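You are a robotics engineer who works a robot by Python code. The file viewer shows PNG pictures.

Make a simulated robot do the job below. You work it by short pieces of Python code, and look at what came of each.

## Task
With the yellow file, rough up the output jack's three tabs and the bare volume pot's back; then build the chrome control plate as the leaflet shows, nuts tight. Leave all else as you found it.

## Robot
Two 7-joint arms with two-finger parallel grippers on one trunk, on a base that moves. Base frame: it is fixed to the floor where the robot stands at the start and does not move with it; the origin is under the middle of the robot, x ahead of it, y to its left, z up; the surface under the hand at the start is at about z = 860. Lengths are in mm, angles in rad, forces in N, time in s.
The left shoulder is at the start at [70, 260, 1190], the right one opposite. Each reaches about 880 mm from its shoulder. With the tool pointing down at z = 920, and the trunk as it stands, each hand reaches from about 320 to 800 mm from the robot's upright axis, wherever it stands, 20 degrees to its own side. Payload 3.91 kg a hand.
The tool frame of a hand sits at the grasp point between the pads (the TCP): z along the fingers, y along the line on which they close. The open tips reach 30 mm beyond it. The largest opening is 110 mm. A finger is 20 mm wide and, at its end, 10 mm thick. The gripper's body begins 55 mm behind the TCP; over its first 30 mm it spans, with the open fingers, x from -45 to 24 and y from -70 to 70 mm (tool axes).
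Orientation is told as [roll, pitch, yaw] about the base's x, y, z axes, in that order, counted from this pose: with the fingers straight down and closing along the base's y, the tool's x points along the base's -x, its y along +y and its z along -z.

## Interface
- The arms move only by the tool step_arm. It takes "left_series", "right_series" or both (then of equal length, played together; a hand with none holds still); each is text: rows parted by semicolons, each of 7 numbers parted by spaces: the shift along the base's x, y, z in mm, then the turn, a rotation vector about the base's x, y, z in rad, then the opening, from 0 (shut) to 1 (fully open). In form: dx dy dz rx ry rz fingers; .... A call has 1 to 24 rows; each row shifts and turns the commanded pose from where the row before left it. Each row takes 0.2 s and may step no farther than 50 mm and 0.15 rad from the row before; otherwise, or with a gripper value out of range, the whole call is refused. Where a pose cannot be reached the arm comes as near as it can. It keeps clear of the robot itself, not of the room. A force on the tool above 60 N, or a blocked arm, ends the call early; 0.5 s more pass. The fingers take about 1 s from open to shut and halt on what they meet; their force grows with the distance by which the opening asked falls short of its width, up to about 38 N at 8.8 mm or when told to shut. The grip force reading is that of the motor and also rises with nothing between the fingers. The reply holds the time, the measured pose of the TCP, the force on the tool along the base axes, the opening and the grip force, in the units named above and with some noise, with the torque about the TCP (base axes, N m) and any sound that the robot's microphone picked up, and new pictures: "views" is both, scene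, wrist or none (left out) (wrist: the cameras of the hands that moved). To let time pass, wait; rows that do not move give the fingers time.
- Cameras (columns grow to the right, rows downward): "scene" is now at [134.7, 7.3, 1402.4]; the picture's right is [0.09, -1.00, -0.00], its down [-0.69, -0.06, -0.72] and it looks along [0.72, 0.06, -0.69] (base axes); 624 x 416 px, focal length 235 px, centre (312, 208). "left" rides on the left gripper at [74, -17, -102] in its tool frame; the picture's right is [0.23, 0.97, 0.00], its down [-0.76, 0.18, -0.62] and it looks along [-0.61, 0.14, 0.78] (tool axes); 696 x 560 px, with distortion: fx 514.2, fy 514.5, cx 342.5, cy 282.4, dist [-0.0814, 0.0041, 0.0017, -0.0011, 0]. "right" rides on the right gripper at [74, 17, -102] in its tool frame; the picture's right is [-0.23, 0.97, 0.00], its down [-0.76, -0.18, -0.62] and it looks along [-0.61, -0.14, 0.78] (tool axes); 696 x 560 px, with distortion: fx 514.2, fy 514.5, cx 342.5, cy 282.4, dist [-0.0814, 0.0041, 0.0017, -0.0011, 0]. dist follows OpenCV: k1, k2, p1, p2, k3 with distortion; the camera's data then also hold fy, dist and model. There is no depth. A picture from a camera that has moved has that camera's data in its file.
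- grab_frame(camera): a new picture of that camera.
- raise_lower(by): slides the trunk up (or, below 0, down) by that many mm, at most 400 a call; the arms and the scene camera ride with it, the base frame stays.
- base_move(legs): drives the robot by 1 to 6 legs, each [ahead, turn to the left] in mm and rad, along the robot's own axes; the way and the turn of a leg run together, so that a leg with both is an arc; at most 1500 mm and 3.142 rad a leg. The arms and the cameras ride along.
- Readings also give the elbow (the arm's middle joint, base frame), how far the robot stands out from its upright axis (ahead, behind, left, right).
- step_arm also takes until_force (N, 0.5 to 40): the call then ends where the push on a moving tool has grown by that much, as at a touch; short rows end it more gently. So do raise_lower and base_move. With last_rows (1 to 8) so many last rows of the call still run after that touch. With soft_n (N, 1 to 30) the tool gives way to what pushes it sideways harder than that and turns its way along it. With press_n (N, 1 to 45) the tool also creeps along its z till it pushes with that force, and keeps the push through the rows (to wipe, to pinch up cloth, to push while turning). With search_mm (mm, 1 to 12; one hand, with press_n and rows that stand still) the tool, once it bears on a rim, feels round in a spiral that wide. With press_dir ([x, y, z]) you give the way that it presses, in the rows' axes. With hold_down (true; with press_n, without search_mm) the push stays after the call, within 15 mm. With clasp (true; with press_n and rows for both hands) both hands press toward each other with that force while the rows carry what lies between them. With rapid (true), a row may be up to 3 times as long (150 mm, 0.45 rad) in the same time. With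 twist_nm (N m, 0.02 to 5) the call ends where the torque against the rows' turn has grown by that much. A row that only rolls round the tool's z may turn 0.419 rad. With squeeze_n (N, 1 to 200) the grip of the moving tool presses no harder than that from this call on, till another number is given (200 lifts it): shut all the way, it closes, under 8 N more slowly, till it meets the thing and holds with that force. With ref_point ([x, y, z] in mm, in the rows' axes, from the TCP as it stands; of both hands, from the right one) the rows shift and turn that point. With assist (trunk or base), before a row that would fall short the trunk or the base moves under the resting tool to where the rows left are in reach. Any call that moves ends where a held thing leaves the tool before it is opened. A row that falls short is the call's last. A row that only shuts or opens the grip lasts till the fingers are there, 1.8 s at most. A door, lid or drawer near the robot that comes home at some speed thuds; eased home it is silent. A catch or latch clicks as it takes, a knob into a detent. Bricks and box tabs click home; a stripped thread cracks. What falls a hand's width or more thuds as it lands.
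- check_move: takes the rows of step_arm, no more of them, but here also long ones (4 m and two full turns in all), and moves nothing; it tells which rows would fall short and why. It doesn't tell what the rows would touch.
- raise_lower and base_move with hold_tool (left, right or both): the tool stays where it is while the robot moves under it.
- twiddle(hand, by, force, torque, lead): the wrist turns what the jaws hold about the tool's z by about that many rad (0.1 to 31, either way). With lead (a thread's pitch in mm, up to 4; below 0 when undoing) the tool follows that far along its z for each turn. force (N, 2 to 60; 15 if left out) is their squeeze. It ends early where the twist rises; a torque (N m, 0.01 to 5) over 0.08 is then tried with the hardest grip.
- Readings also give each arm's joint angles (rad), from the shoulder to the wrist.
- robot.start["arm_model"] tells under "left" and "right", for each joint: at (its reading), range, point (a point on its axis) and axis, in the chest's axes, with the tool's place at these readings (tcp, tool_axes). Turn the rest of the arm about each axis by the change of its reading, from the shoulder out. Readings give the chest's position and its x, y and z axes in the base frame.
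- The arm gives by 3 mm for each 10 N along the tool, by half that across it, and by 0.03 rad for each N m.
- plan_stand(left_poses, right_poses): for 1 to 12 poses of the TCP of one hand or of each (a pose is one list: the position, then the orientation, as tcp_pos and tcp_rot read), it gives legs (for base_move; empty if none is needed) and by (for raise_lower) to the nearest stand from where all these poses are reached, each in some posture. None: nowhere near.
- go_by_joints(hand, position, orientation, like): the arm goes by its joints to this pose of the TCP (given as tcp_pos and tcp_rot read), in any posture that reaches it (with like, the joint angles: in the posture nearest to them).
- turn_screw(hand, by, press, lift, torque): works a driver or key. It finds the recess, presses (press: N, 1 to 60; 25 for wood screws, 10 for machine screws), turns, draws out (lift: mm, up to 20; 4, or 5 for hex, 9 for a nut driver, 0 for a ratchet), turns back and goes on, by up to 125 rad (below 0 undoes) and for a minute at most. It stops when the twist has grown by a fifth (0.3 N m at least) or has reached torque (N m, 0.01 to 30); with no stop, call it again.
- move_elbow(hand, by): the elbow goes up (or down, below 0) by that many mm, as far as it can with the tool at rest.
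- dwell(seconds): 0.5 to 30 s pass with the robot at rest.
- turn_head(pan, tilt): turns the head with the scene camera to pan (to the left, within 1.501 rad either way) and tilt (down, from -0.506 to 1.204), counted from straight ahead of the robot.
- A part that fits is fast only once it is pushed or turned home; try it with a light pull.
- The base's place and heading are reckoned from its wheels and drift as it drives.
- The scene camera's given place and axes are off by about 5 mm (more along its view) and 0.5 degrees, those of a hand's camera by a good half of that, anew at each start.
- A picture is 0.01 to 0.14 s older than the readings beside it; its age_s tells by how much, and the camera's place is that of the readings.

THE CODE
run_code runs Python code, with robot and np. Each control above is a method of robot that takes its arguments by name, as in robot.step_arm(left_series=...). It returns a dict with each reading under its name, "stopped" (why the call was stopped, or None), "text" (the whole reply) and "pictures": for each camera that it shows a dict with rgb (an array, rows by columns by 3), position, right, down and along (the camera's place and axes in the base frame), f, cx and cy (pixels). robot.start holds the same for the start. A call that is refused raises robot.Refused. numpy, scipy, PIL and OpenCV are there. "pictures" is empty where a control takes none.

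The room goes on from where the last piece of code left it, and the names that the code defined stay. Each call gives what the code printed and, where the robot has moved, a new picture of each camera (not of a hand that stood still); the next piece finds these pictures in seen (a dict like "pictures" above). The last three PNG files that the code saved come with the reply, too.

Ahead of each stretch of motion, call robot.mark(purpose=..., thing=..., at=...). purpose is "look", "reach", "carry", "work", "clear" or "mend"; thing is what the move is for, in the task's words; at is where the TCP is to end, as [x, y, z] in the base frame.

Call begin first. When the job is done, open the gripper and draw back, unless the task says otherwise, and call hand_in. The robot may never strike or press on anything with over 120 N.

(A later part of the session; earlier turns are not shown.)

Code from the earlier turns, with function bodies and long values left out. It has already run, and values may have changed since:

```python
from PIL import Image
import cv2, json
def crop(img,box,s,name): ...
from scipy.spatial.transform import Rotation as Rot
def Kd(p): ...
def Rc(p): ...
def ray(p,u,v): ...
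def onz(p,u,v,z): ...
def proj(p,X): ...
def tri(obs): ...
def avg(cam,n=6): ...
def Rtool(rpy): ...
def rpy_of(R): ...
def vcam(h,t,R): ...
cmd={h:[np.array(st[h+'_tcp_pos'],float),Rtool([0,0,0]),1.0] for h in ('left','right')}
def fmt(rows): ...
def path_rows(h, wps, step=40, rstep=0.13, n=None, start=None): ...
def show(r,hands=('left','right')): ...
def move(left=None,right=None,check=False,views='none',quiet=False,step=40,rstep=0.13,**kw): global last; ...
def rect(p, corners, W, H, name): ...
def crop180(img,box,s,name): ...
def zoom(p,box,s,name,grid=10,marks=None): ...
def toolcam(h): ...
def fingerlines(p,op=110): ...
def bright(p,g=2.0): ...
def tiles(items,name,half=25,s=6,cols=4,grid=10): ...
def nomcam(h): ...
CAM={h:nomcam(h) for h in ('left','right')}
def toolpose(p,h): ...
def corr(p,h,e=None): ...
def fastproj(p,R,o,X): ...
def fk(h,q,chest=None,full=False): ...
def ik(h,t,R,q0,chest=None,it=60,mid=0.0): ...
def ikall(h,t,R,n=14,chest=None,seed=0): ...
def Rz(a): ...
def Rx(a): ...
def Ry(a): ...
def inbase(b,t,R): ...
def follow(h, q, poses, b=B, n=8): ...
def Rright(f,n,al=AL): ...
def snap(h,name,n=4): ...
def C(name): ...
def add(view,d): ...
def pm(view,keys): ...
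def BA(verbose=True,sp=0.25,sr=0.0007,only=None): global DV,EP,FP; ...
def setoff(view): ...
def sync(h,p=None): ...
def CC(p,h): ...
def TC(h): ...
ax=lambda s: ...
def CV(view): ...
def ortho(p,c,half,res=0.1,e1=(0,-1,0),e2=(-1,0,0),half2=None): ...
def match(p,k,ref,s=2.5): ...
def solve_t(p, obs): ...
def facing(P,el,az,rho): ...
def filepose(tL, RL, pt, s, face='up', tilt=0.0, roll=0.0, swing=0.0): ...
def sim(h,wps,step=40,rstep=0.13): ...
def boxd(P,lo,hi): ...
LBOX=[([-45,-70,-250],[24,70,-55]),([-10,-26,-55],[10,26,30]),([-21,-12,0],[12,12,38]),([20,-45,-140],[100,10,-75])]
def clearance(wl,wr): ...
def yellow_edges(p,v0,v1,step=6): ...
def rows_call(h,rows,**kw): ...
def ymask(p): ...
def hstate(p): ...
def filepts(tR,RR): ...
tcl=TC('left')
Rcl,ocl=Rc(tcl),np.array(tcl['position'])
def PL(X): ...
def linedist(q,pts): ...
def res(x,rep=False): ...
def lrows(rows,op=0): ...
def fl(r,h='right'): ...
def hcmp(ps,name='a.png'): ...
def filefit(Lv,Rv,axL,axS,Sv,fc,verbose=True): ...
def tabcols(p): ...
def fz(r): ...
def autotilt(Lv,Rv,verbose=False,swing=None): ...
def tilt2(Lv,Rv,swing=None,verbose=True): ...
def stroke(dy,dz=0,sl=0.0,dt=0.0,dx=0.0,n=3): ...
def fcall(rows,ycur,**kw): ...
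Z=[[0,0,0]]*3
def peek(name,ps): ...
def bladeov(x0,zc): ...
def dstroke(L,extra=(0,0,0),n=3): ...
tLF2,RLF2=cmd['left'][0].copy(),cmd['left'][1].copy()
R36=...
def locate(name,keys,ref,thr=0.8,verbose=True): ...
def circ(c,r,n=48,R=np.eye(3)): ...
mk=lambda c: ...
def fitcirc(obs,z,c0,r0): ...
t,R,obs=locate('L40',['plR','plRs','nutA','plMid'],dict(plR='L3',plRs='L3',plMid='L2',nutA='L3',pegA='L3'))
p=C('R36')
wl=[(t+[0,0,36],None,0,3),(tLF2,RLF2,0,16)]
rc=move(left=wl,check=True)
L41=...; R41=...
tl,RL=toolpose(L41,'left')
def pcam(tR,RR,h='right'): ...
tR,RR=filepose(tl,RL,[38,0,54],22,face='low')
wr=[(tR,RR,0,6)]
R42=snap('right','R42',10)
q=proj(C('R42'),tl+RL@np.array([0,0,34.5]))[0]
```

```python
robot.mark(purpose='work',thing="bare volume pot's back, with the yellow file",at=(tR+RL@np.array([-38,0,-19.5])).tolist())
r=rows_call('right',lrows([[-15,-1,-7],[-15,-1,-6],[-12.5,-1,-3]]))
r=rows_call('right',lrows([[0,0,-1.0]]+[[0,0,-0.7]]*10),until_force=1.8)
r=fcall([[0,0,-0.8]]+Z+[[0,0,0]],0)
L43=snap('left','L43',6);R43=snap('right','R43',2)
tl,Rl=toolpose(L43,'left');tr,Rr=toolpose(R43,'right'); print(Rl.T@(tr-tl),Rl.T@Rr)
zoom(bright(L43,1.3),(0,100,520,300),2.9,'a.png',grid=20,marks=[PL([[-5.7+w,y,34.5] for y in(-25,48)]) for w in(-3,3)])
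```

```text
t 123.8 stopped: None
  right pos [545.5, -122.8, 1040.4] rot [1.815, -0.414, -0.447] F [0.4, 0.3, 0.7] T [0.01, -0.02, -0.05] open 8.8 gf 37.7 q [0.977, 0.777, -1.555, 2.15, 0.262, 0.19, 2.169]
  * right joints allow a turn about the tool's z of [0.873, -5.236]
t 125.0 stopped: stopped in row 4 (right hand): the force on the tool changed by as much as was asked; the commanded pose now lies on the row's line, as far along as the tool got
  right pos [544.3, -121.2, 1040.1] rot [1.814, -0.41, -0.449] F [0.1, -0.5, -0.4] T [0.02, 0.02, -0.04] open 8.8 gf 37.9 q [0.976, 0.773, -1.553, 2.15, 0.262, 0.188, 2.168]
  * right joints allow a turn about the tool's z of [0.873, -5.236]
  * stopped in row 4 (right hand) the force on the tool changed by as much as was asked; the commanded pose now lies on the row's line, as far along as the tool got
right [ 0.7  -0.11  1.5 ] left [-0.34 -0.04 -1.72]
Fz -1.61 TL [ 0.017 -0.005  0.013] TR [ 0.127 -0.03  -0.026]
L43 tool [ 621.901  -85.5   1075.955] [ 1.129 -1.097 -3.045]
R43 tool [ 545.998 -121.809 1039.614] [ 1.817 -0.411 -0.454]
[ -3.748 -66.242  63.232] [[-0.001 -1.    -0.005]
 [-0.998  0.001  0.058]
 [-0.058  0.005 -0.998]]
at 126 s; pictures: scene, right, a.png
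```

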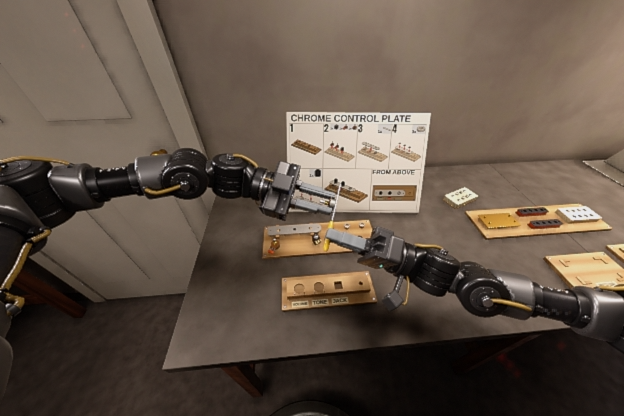

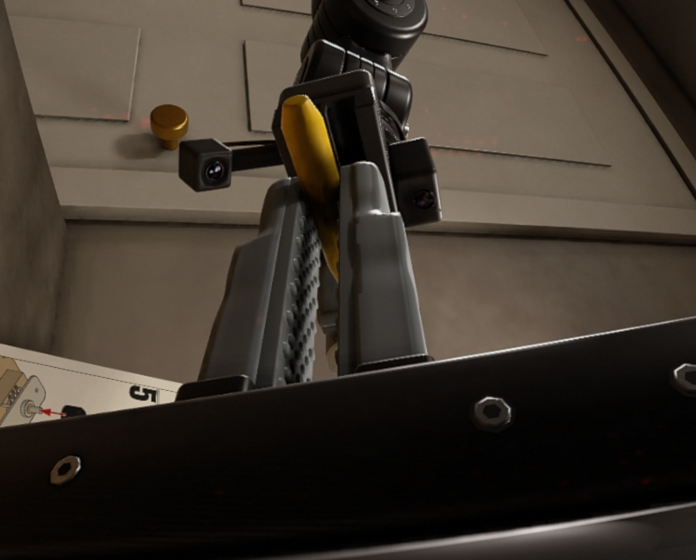

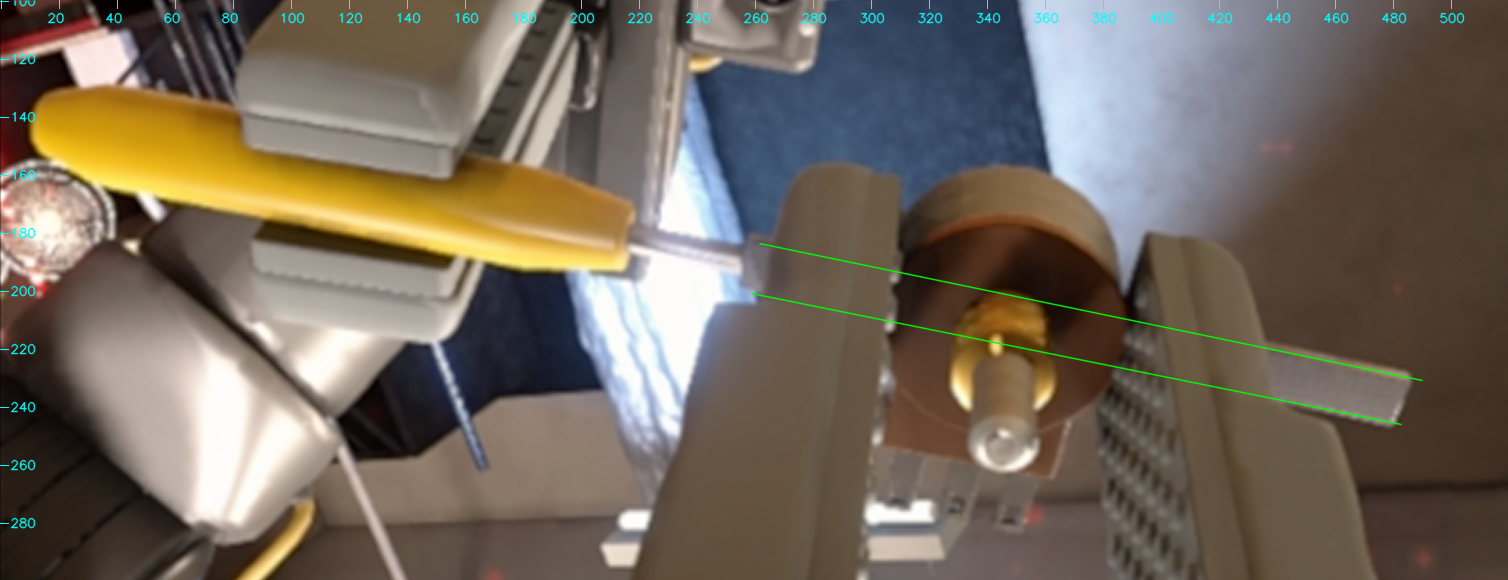

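```python
rows=stroke(12,dz=-0.4,n=2)
for i in range(6): rows+=stroke(-22 if i%2==0 else 22,dx=1.9,sl=-0.003,n=3)
r=fcall(rows+Z,0)
```

```text
right [ 0.2  -0.46  0.74] left [ 0.03 -0.02 -0.48]
Fz -0.61 TL [-0.006  0.044  0.015] TR [ 0.017 -0.005  0.013]
at 131 s; pictures: scene, right
```

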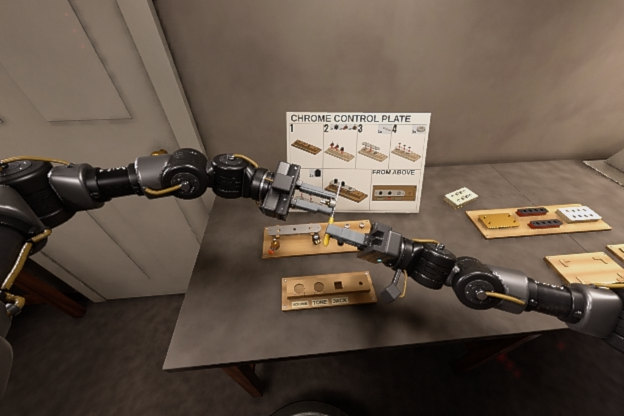

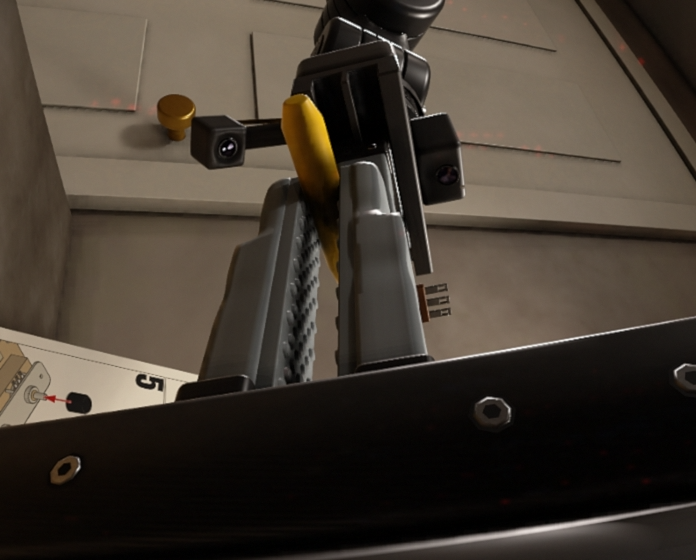

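```python
L44=snap('left','L44',4)
rows=[]
for i in range(7): rows+=stroke(-22 if i%2==0 else 22,dx=-1.6,dz=-1.0 if i==0 else 0,sl=0.0,n=3)
r=fcall(rows+Z,12)
L45=snap('left','L45',4);R45=snap('right','R45',2)
Image.fromarray(np.vstack([zoom(bright(p,1.3),(0,100,520,290),2.6,None,grid=20) for p in (L44,L45)])).save('a.png'); hcmp([R42,R45],'b.png')
```

```text
L44 tool [ 621.741  -85.838 1075.826] [ 1.126 -1.097 -3.043]
right [-0.28 -0.07 -0.14] left [ 0.02 -0.29 -0.12]
Fz 0.01 TL [-0.001  0.028  0.011] TR [-0.022 -0.    -0.001]
L45 tool [ 621.638  -86.028 1075.843] [ 1.127 -1.097 -3.043]
R45 tool [ 537.909 -116.558 1037.563] [ 1.808 -0.414 -0.45 ]
at 136 s; pictures: scene, right, a.png, b.png
```

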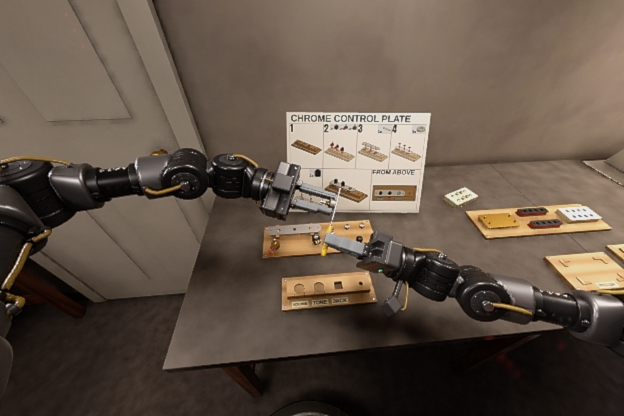

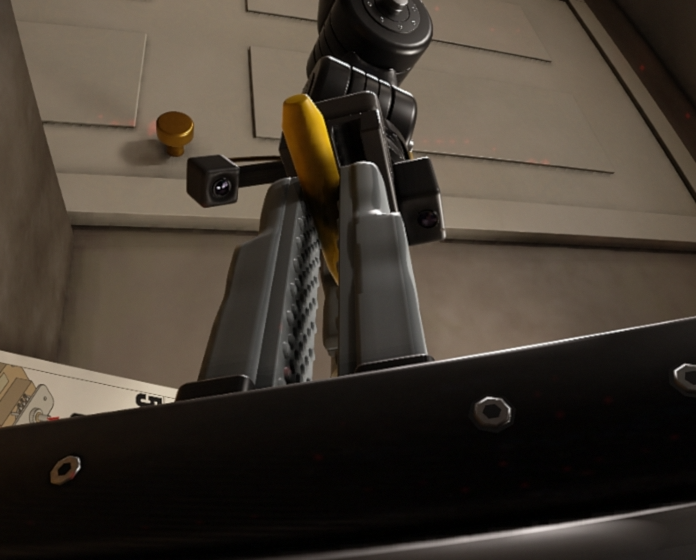

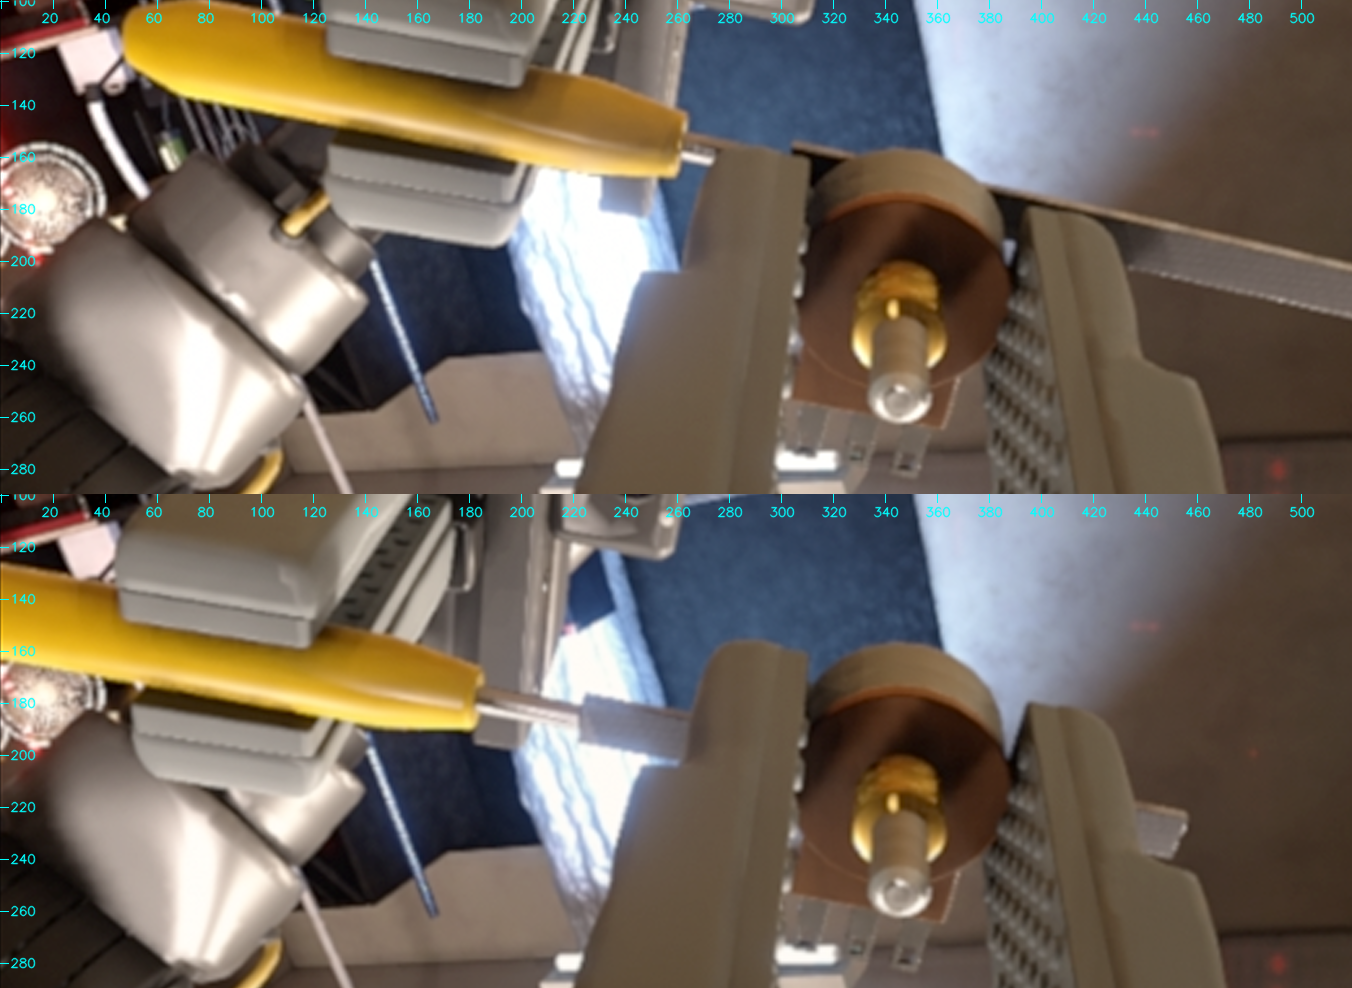

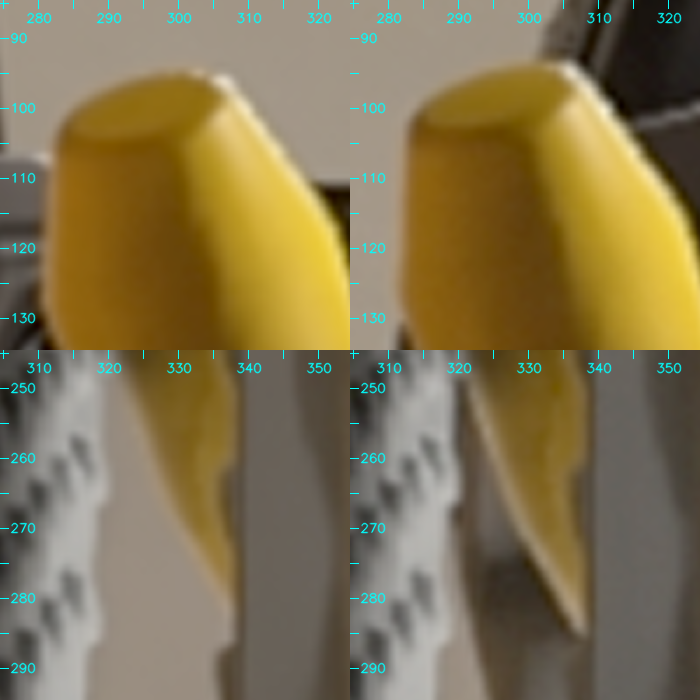

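```python
R45=snap('right','R45',10)
Image.fromarray(np.hstack([zoom(bright(p,1.6),(305,300,350,385),10,None,grid=5) for p in (R43,R45)])).save('a.png')
zoom(bright(L45,1.3),(0,110,280,220),5,'b.png');zoom(bright(L45,1.3),(420,200,480,260),10,'c.png',grid=5)
```

```text
R45 tool [ 537.909 -116.558 1037.563] [ 1.808 -0.414 -0.45 ]
at 136 s; pictures: a.png, b.png, c.png
```

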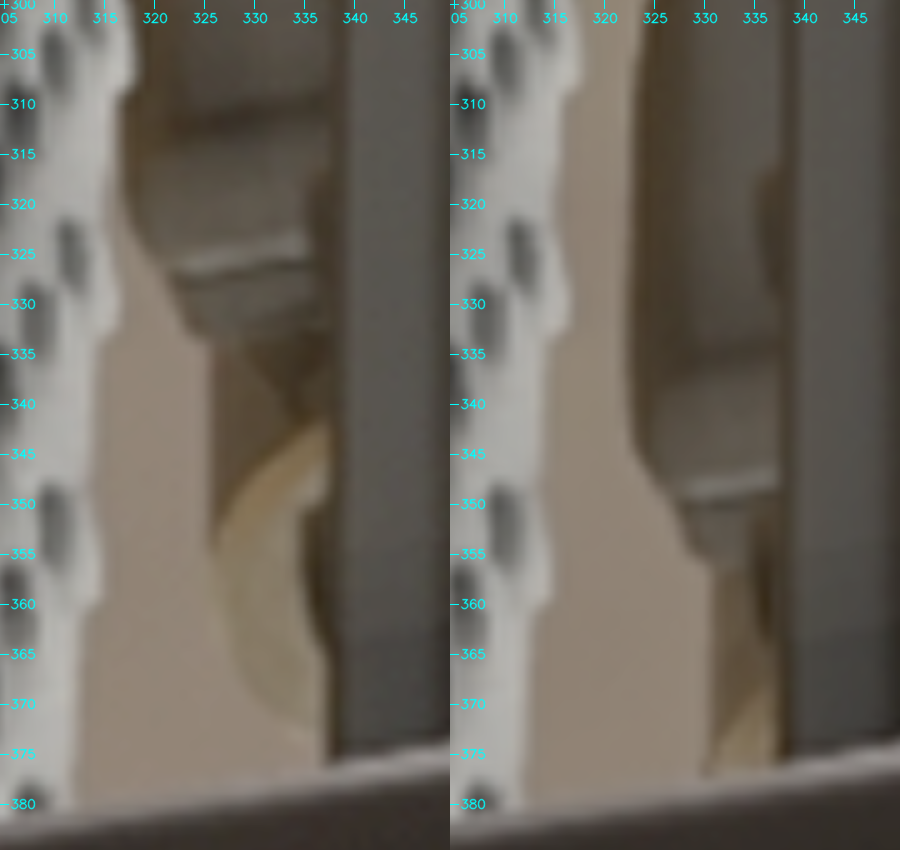

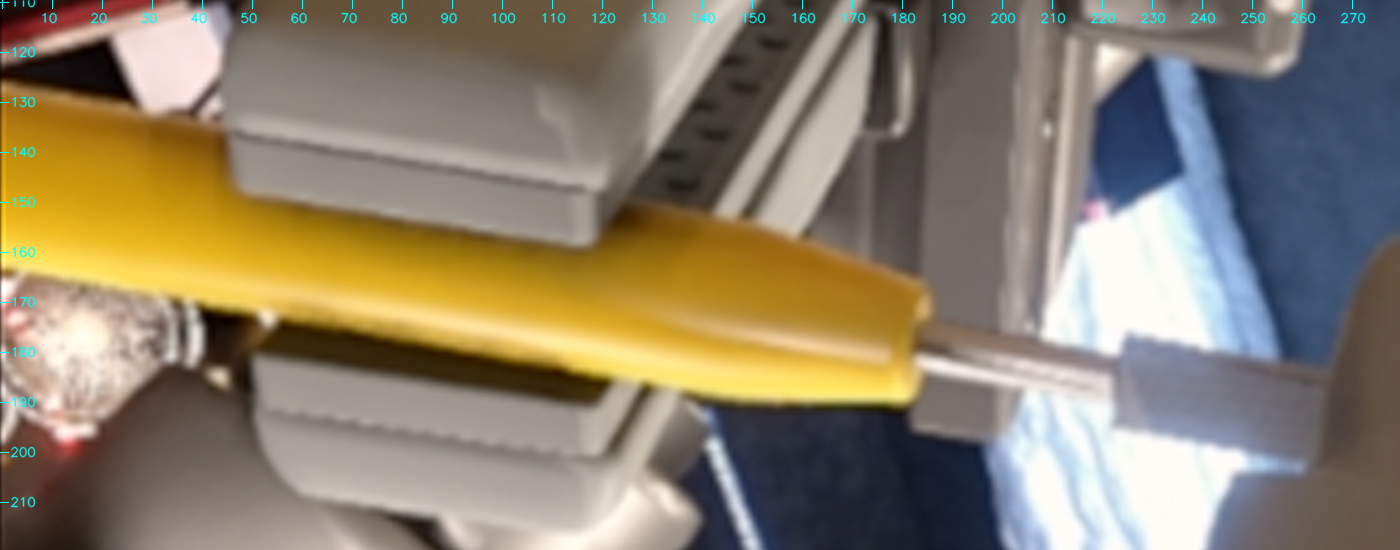

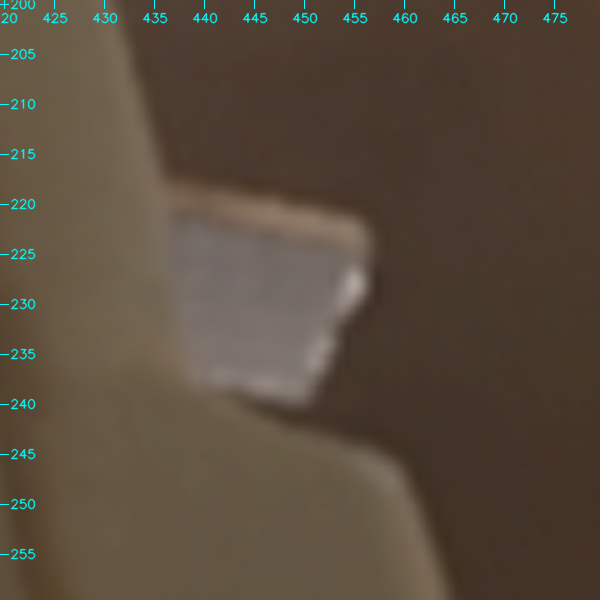

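```python
def backL(uv,x):
    d=Rcl@np.r_[cv2.undistortPoints(np.array([[uv]],float),*Kd(tcl))[0,0],1]; return ocl+d*(x-ocl[0])/d[0]
for xc in (-4.5,-5.5,-6.5):
    a=backL((222.3,195.7),xc-3);b=backL((450.3,240.0),xc-3); print(xc,a,b,np.linalg.norm(a-b),(b[2]-a[2])/(b[1]-a[1]))
tl,Rl=toolpose(L45,'left');tr,Rr=toolpose(R45,'right'); print(Rl.T@(tr-tl),(Rl.T@Rr)[:,0])
a=backL((222.3,195.7),-8.5);b=backL((450.3,240.0),-8.5); tlt=(b[2]-a[2])/(b[1]-a[1])
r=fcall([[3,3,5,-tlt/3,0,0],[20,5,7,-tlt/3,0,0],[20,6,5,-tlt/3,0,0]],-10)
R46=snap('right','R46',10)
Image.fromarray(np.hstack([zoom(bright(p,1.4),(410,245,530,350),6,None) for p in (R42,R46)])).save('a.png')
```

```text
-4.5 [ -7.5   -35.587  31.318] [-7.5   35.828 31.962] 71.41812315357186 0.009007595452545314
-5.5 [ -8.5   -35.809  32.974] [-8.5   36.49  33.625] 72.30229229676603 0.009007595452544924
-6.5 [ -9.5   -36.031  34.629] [-9.5   37.152 35.288] 73.18646143996021 0.00900759545254493
[ -5.371 -75.59   60.542] [ 0.001 -0.999 -0.053]
R46 tool [ 563.813 -137.008 1001.45 ] [ 1.81  -0.412 -0.44 ]
at 137 s; pictures: scene, right, a.png
```

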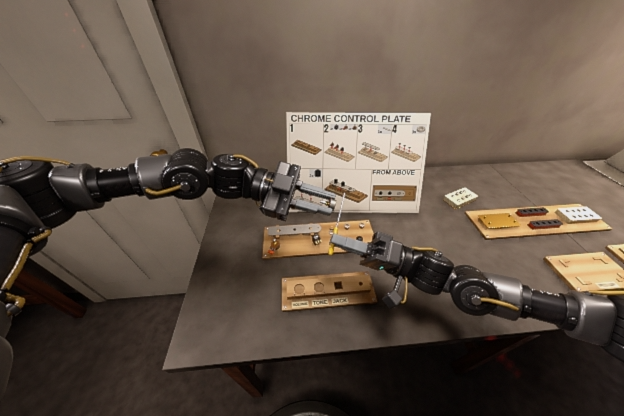

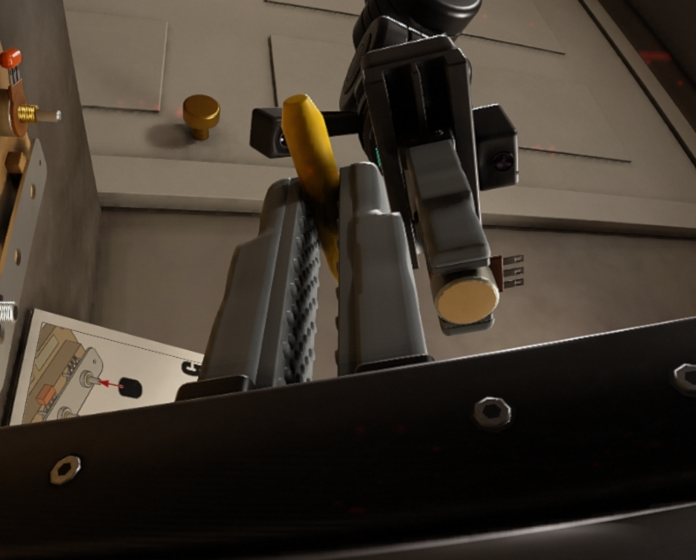

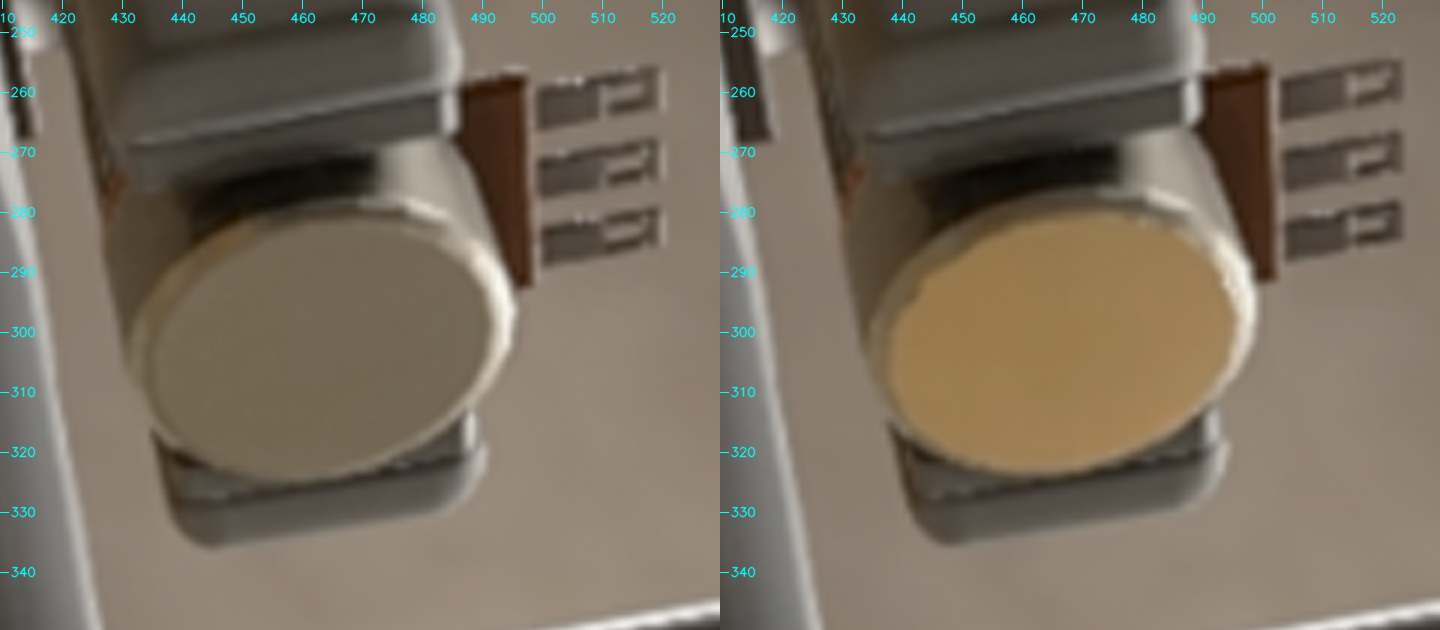

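```python
L46=snap('left','L46',2); sync('left',L46); sync('right',R46); cmd['left'][2]=cmd['right'][2]=0
JY=-0.0225; RN=Rtool([0,0,JY-np.pi])
NEST={'vol':np.array([531.8,-33.7]),'tone':np.array([530.8,-79.8]),'jack':np.array([529.7,-125.97])}
RRb=Rtool([0,0,0.4575]); tRb=np.array([522.9,-373.8,896.0])
wr=[(cmd['right'][0]+[-8,-60,0],Rot.from_rotvec(Rot.from_matrix(RRb@cmd['right'][1].T).as_rotvec()*0.2).as_matrix()@cmd['right'][1],0,4),(tRb+[0,0,22],RRb,0,14),(tRb,RRb,0,2)]
wl=[(None,None,0,3),([NEST['vol'][0],NEST['vol'][1],950],RN,0,15),([NEST['vol'][0],NEST['vol'][1],934],RN,0,2)]
print(clearance(wl,wr))
a=sim('right',wr)
rc=move(left=wl,right=wr,check=True)
```

```text
L46 tool [ 621.95   -86.036 1075.637] [ 1.126 -1.097 -3.043]
[40, 49, 59, 70, 82, 93, 106, 119, 132, 147, 162, 170, 169, 171, 174, 179, 184, 190, 191, 191]
r [ 562. -152. 1001.] zmin 917 xmax 613 q [ 0.94  0.82 -1.47  2.04  0.12  0.31  2.17] err 0.0 elbow [ 319. -577. 1026.]
r [ 560. -167. 1001.] zmin 925 xmax 611 q [ 0.95  0.87 -1.4   2.06 -0.02  0.3   2.18] err 0.0 elbow [ 310. -589. 1037.]
r [ 558. -182. 1001.] zmin 931 xmax 610 q [ 0.96  0.91 -1.34  2.08 -0.15  0.3   2.19] err 0.0 elbow [ 303. -598. 1049.]
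r [ 556. -197. 1001.] zmin 936 xmax 608 q [ 0.99  0.94 -1.29  2.09 -0.27  0.3   2.2 ] err 0.0 elbow [ 297. -606. 1061.]
r [ 553. -210.  995.] zmin 938 xmax 607 q [ 1.02  0.96 -1.25  2.09 -0.4   0.29  2.2 ] err 0.0 elbow [ 296. -610. 1071.]
r [ 551. -222.  990.] zmin 939 xmax 605 q [ 1.05  0.97 -1.22  2.1  -0.53  0.28  2.2 ] err 0.0 elbow [ 296. -613. 1081.]
r [ 549. -235.  984.] zmin 941 xmax 604 q [ 1.09  0.97 -1.21  2.1  -0.65  0.27  2.2 ] err 0.0 elbow [ 299. -615. 1090.]
r [ 546. -248.  978.] zmin 944 xmax 603 q [ 1.14  0.97 -1.2   2.09 -0.77  0.25  2.2 ] err 0.0 elbow [ 303. -616. 1100.]
r [ 544. -260.  972.] zmin 947 xmax 602 q [ 1.19  0.97 -1.22  2.09 -0.87  0.24  2.19] err 0.0 elbow [ 309. -616. 1112.]
r [ 542. -273.  966.] zmin 945 xmax 601 q [ 1.26  0.96 -1.27  2.09 -0.95  0.23  2.19] err 0.0 elbow [ 317. -615. 1126.]
r [ 539. -285.  960.] zmin 937 xmax 600 q [ 1.35  0.95 -1.34  2.09 -1.02  0.21  2.2 ] err 0.0 elbow [ 324. -614. 1143.]
r [ 537. -298.  954.] zmin 929 xmax 599 q [ 1.44  0.93 -1.44  2.09 -1.07  0.19  2.2 ] err 0.0 elbow [ 333. -611. 1161.]
r [ 535. -311.  948.] zmin 922 xmax 598 q [ 1.53  0.91 -1.54  2.09 -1.1   0.17  2.2 ] err 0.0 elbow [ 342. -607. 1181.]
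r [ 532. -323.  942.] zmin 914 xmax 597 q [ 1.61  0.88 -1.65  2.09 -1.14  0.15  2.21] err 0.0 elbow [ 352. -601. 1200.]
r [ 530. -336.  936.] zmin 907 xmax 597 q [ 1.69  0.84 -1.75  2.09 -1.16  0.13  2.22] err 0.0 elbow [ 362. -593. 1217.]
r [ 528. -349.  930.] zmin 901 xmax 596 q [ 1.75  0.8  -1.84  2.09 -1.19  0.11  2.23] err 0.0 elbow [ 373. -583. 1233.]
r [ 525. -361.  924.] zmin 894 xmax 595 q [ 1.8   0.75 -1.93  2.08 -1.22  0.08  2.24] err 0.0 elbow [ 385. -572. 1247.]
r [ 523. -374.  918.] zmin 888 xmax 594 q [ 1.84  0.7  -2.01  2.08 -1.24  0.05  2.26] err 0.0 elbow [ 398. -558. 1258.]
r [ 523. -374.  907.] zmin 877 xmax 594 q [ 1.81  0.69 -2.01  2.07 -1.23  0.03  2.25] err 0.0 elbow [ 400. -558. 1251.]
r [ 523. -374.  896.] zmin 866 xmax 594 q [ 1.78  0.69 -2.01  2.06 -1.23  0.    2.25] err 0.0 elbow [ 402. -558. 1242.]
every row is in reach
at 137 s; pictures: scene
```

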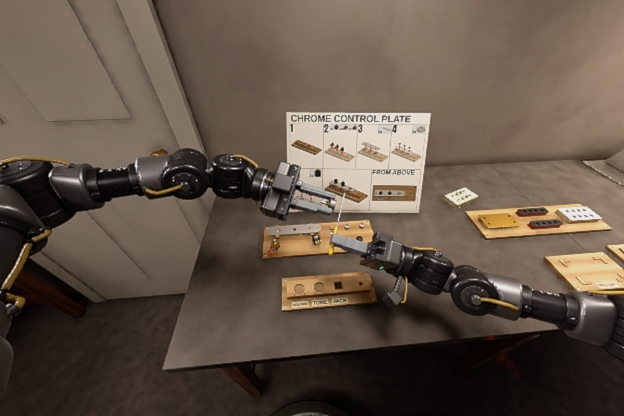

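```python
robot.mark(purpose='carry',thing='yellow file back to its place; volume pot to its nest',at=[522.9,-373.8,890.5])
r=move(left=wl,right=wr)
L47=snap('left','L47',6);R47=snap('right','R47',2)
if not r['stopped']:
    z=(toolpose(R47,'right')[0][2]+r['right_tcp_pos'][2])/2
    r=rows_call('right',[[0,0,-(z-893),0,0,0,0]]+[[0,0,-0.7,0,0,0,0]]*8,until_force=2.5)
R48=snap('right','R48',2)
```

```text
t 141.2 stopped: None
  left pos [531.0, -36.1, 933.1] rot [0.001, -0.005, 3.116] F [0.4, -0.7, 0.3] T [0.0, -0.02, 0.02] open 22.8 gf 38.0 q [1.972, 0.061, -2.065, 2.112, -0.97, 0.122, 0.588]
  right pos [523.7, -371.8, 894.2] rot [-0.004, -0.002, 0.459] F [-0.1, 0.2, -0.6] T [-0.02, -0.01, -0.02] open 8.8 gf 38.4 q [1.798, 0.681, -2.044, 2.068, -1.201, -0.003, 2.258]
  * left joints allow a turn about the tool's z of [3.665, -2.443]
  * right joints allow a turn about the tool's z of [0.698, -5.236]
L47 tool [533.039 -36.64  934.171] [ 0.003 -0.002  3.118]
R47 tool [ 523.788 -371.981  895.319] [-0.004 -0.002  0.459]
t 143.6 stopped: stopped in row 9 (right hand): the force on the tool changed by as much as was asked; the commanded pose now lies on the row's line, as far along as the tool got
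  right pos [522.0, -372.4, 890.1] rot [-0.003, -0.002, 0.459] F [-1.1, 0.0, 0.2] T [0.0, 0.04, -0.01] open 8.8 gf 38.2 q [1.785, 0.682, -2.047, 2.065, -1.196, -0.014, 2.251]
  * right joints allow a turn about the tool's z of [0.698, -5.236]
  * stopped in row 9 (right hand) the force on the tool changed by as much as was asked; the commanded pose now lies on the row's line, as far along as the tool got
R48 tool [ 522.404 -371.896  889.988] [-0.004 -0.002  0.46 ]
at 144 s; pictures: scene, right, left
```

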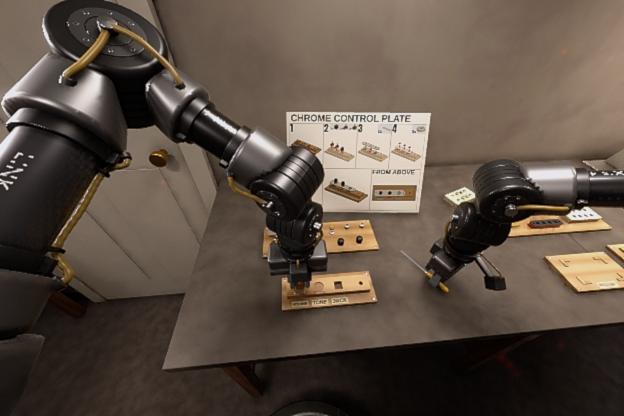

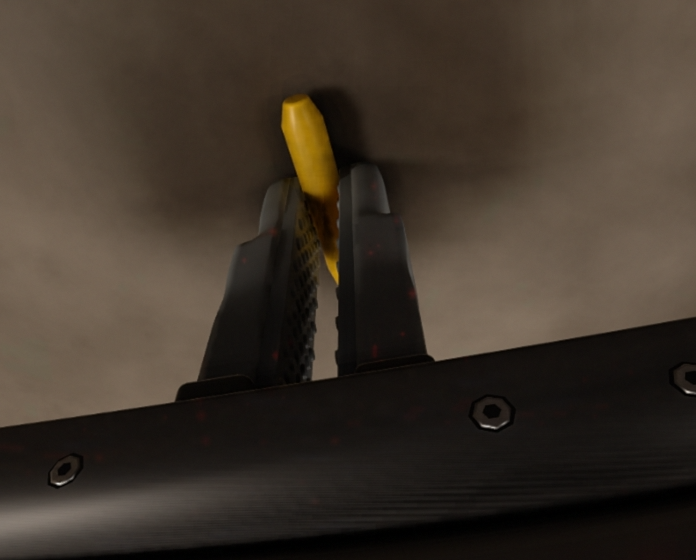

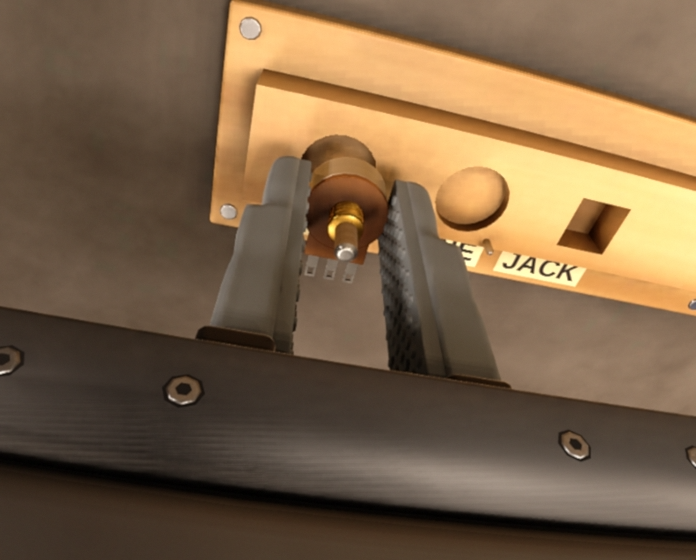

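```python
sync('right',R48); cmd['right'][2]=0
tp=np.array([505,-295,965.]); Rp=Rtool([0,-0.55,1.42])
print(proj(pcam(tp,Rp),[[531.8,-33.6,900],[529.7,-126,900]]))
t0_=cmd['right'][0].copy()
wr=[(None,None,0.22,3),(t0_+[0,0,28],None,0.3,2),(tp,Rp,1.0,9)]
rc=move(right=wr,check=True)
if 'every row' in rc['text']:
    robot.mark(purpose='clear',thing='yellow file',at=tp.tolist())
    r=move(right=wr); R49=snap('right','R49',6)
zoom(L47,(205,5,420,300),4,'a.png',marks=pm('L47',['jigBL']))
zoom(L47,(420,150,696,320),5,'b.png',marks=pm('L47',['sqBL','sqBR','sqFL','sqFR']))
```

```text
[[411.512 306.646]
 [380.826 266.517]]
every row is in reach
t 146.9 stopped: None
  right pos [505.0, -297.1, 963.7] rot [0.0, -0.552, 1.426] F [-0.2, -0.3, -0.9] T [-0.01, 0.0, 0.0] open 110.1 gf 0.0 q [1.763, 0.939, -1.859, 2.213, -0.871, 0.195, 1.264]
  * right joints allow a turn about the tool's z of [1.745, -4.189]
R49 tool [ 503.353 -295.967  965.077] [-0.004 -0.555  1.426]
at 147 s; pictures: scene, right, a.png, b.png
```

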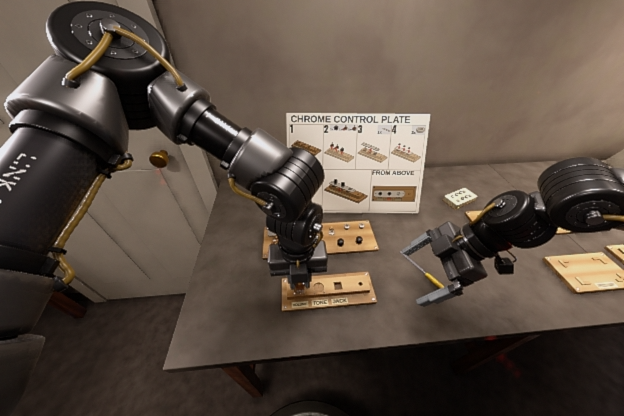

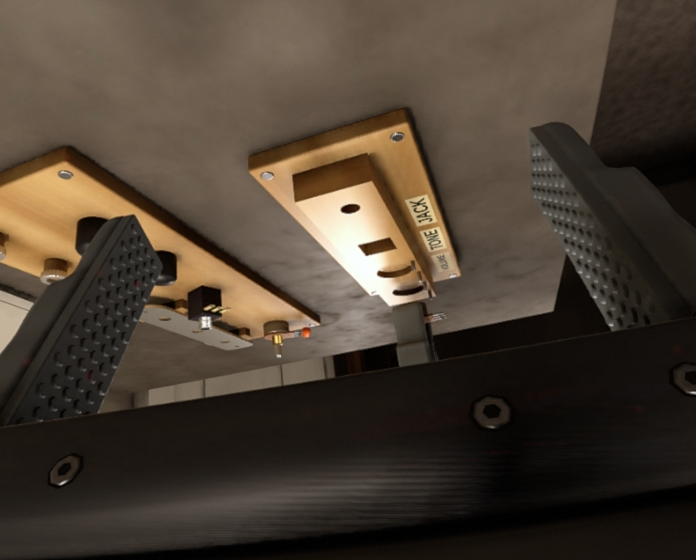

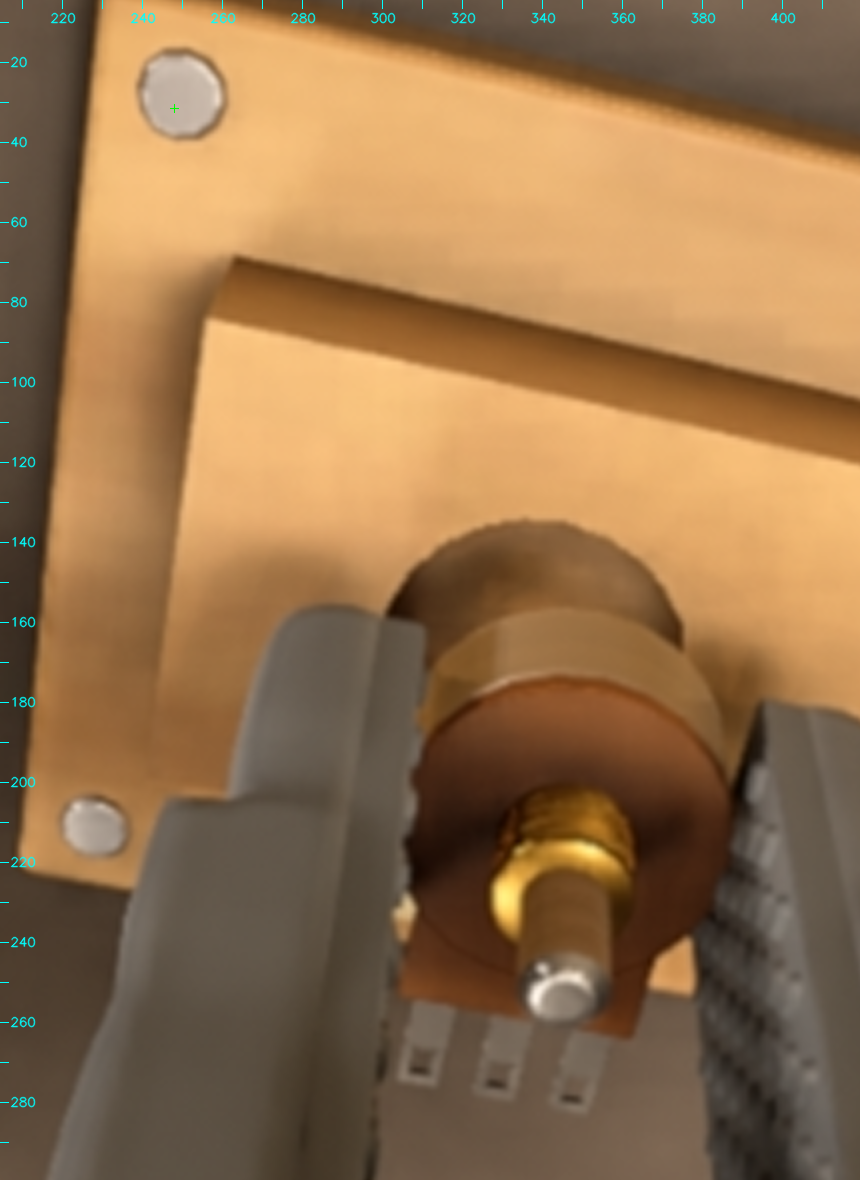

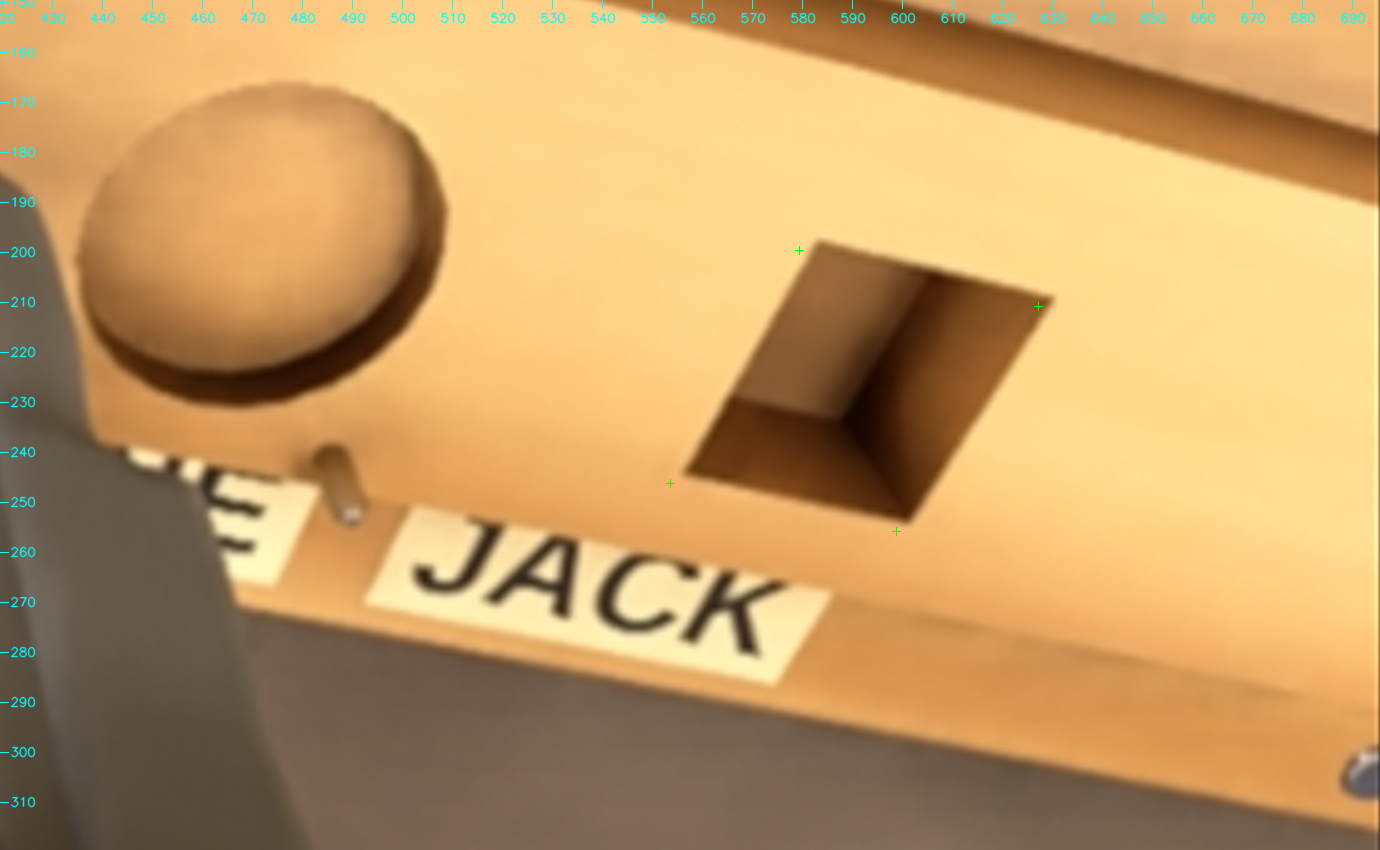

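```python
zoom(bright(R49,1.3),(240,110,470,330),5,'a.png',marks=pm('R49',['jigBR','hole','sqBL','sqBR','sqFL','sqFR','jigBL']))
zoom(bright(R49,1.5),(175,275,330,365),9,'b.png',marks=pm('R49',['toneTop','pbFL']))
zoom(bright(R49,1.3),(30,150,110,300),6,'c.png',marks=pm('R49',['pbFR','nutB']))
```

```text
at 147 s; pictures: a.png, b.png, c.png
```

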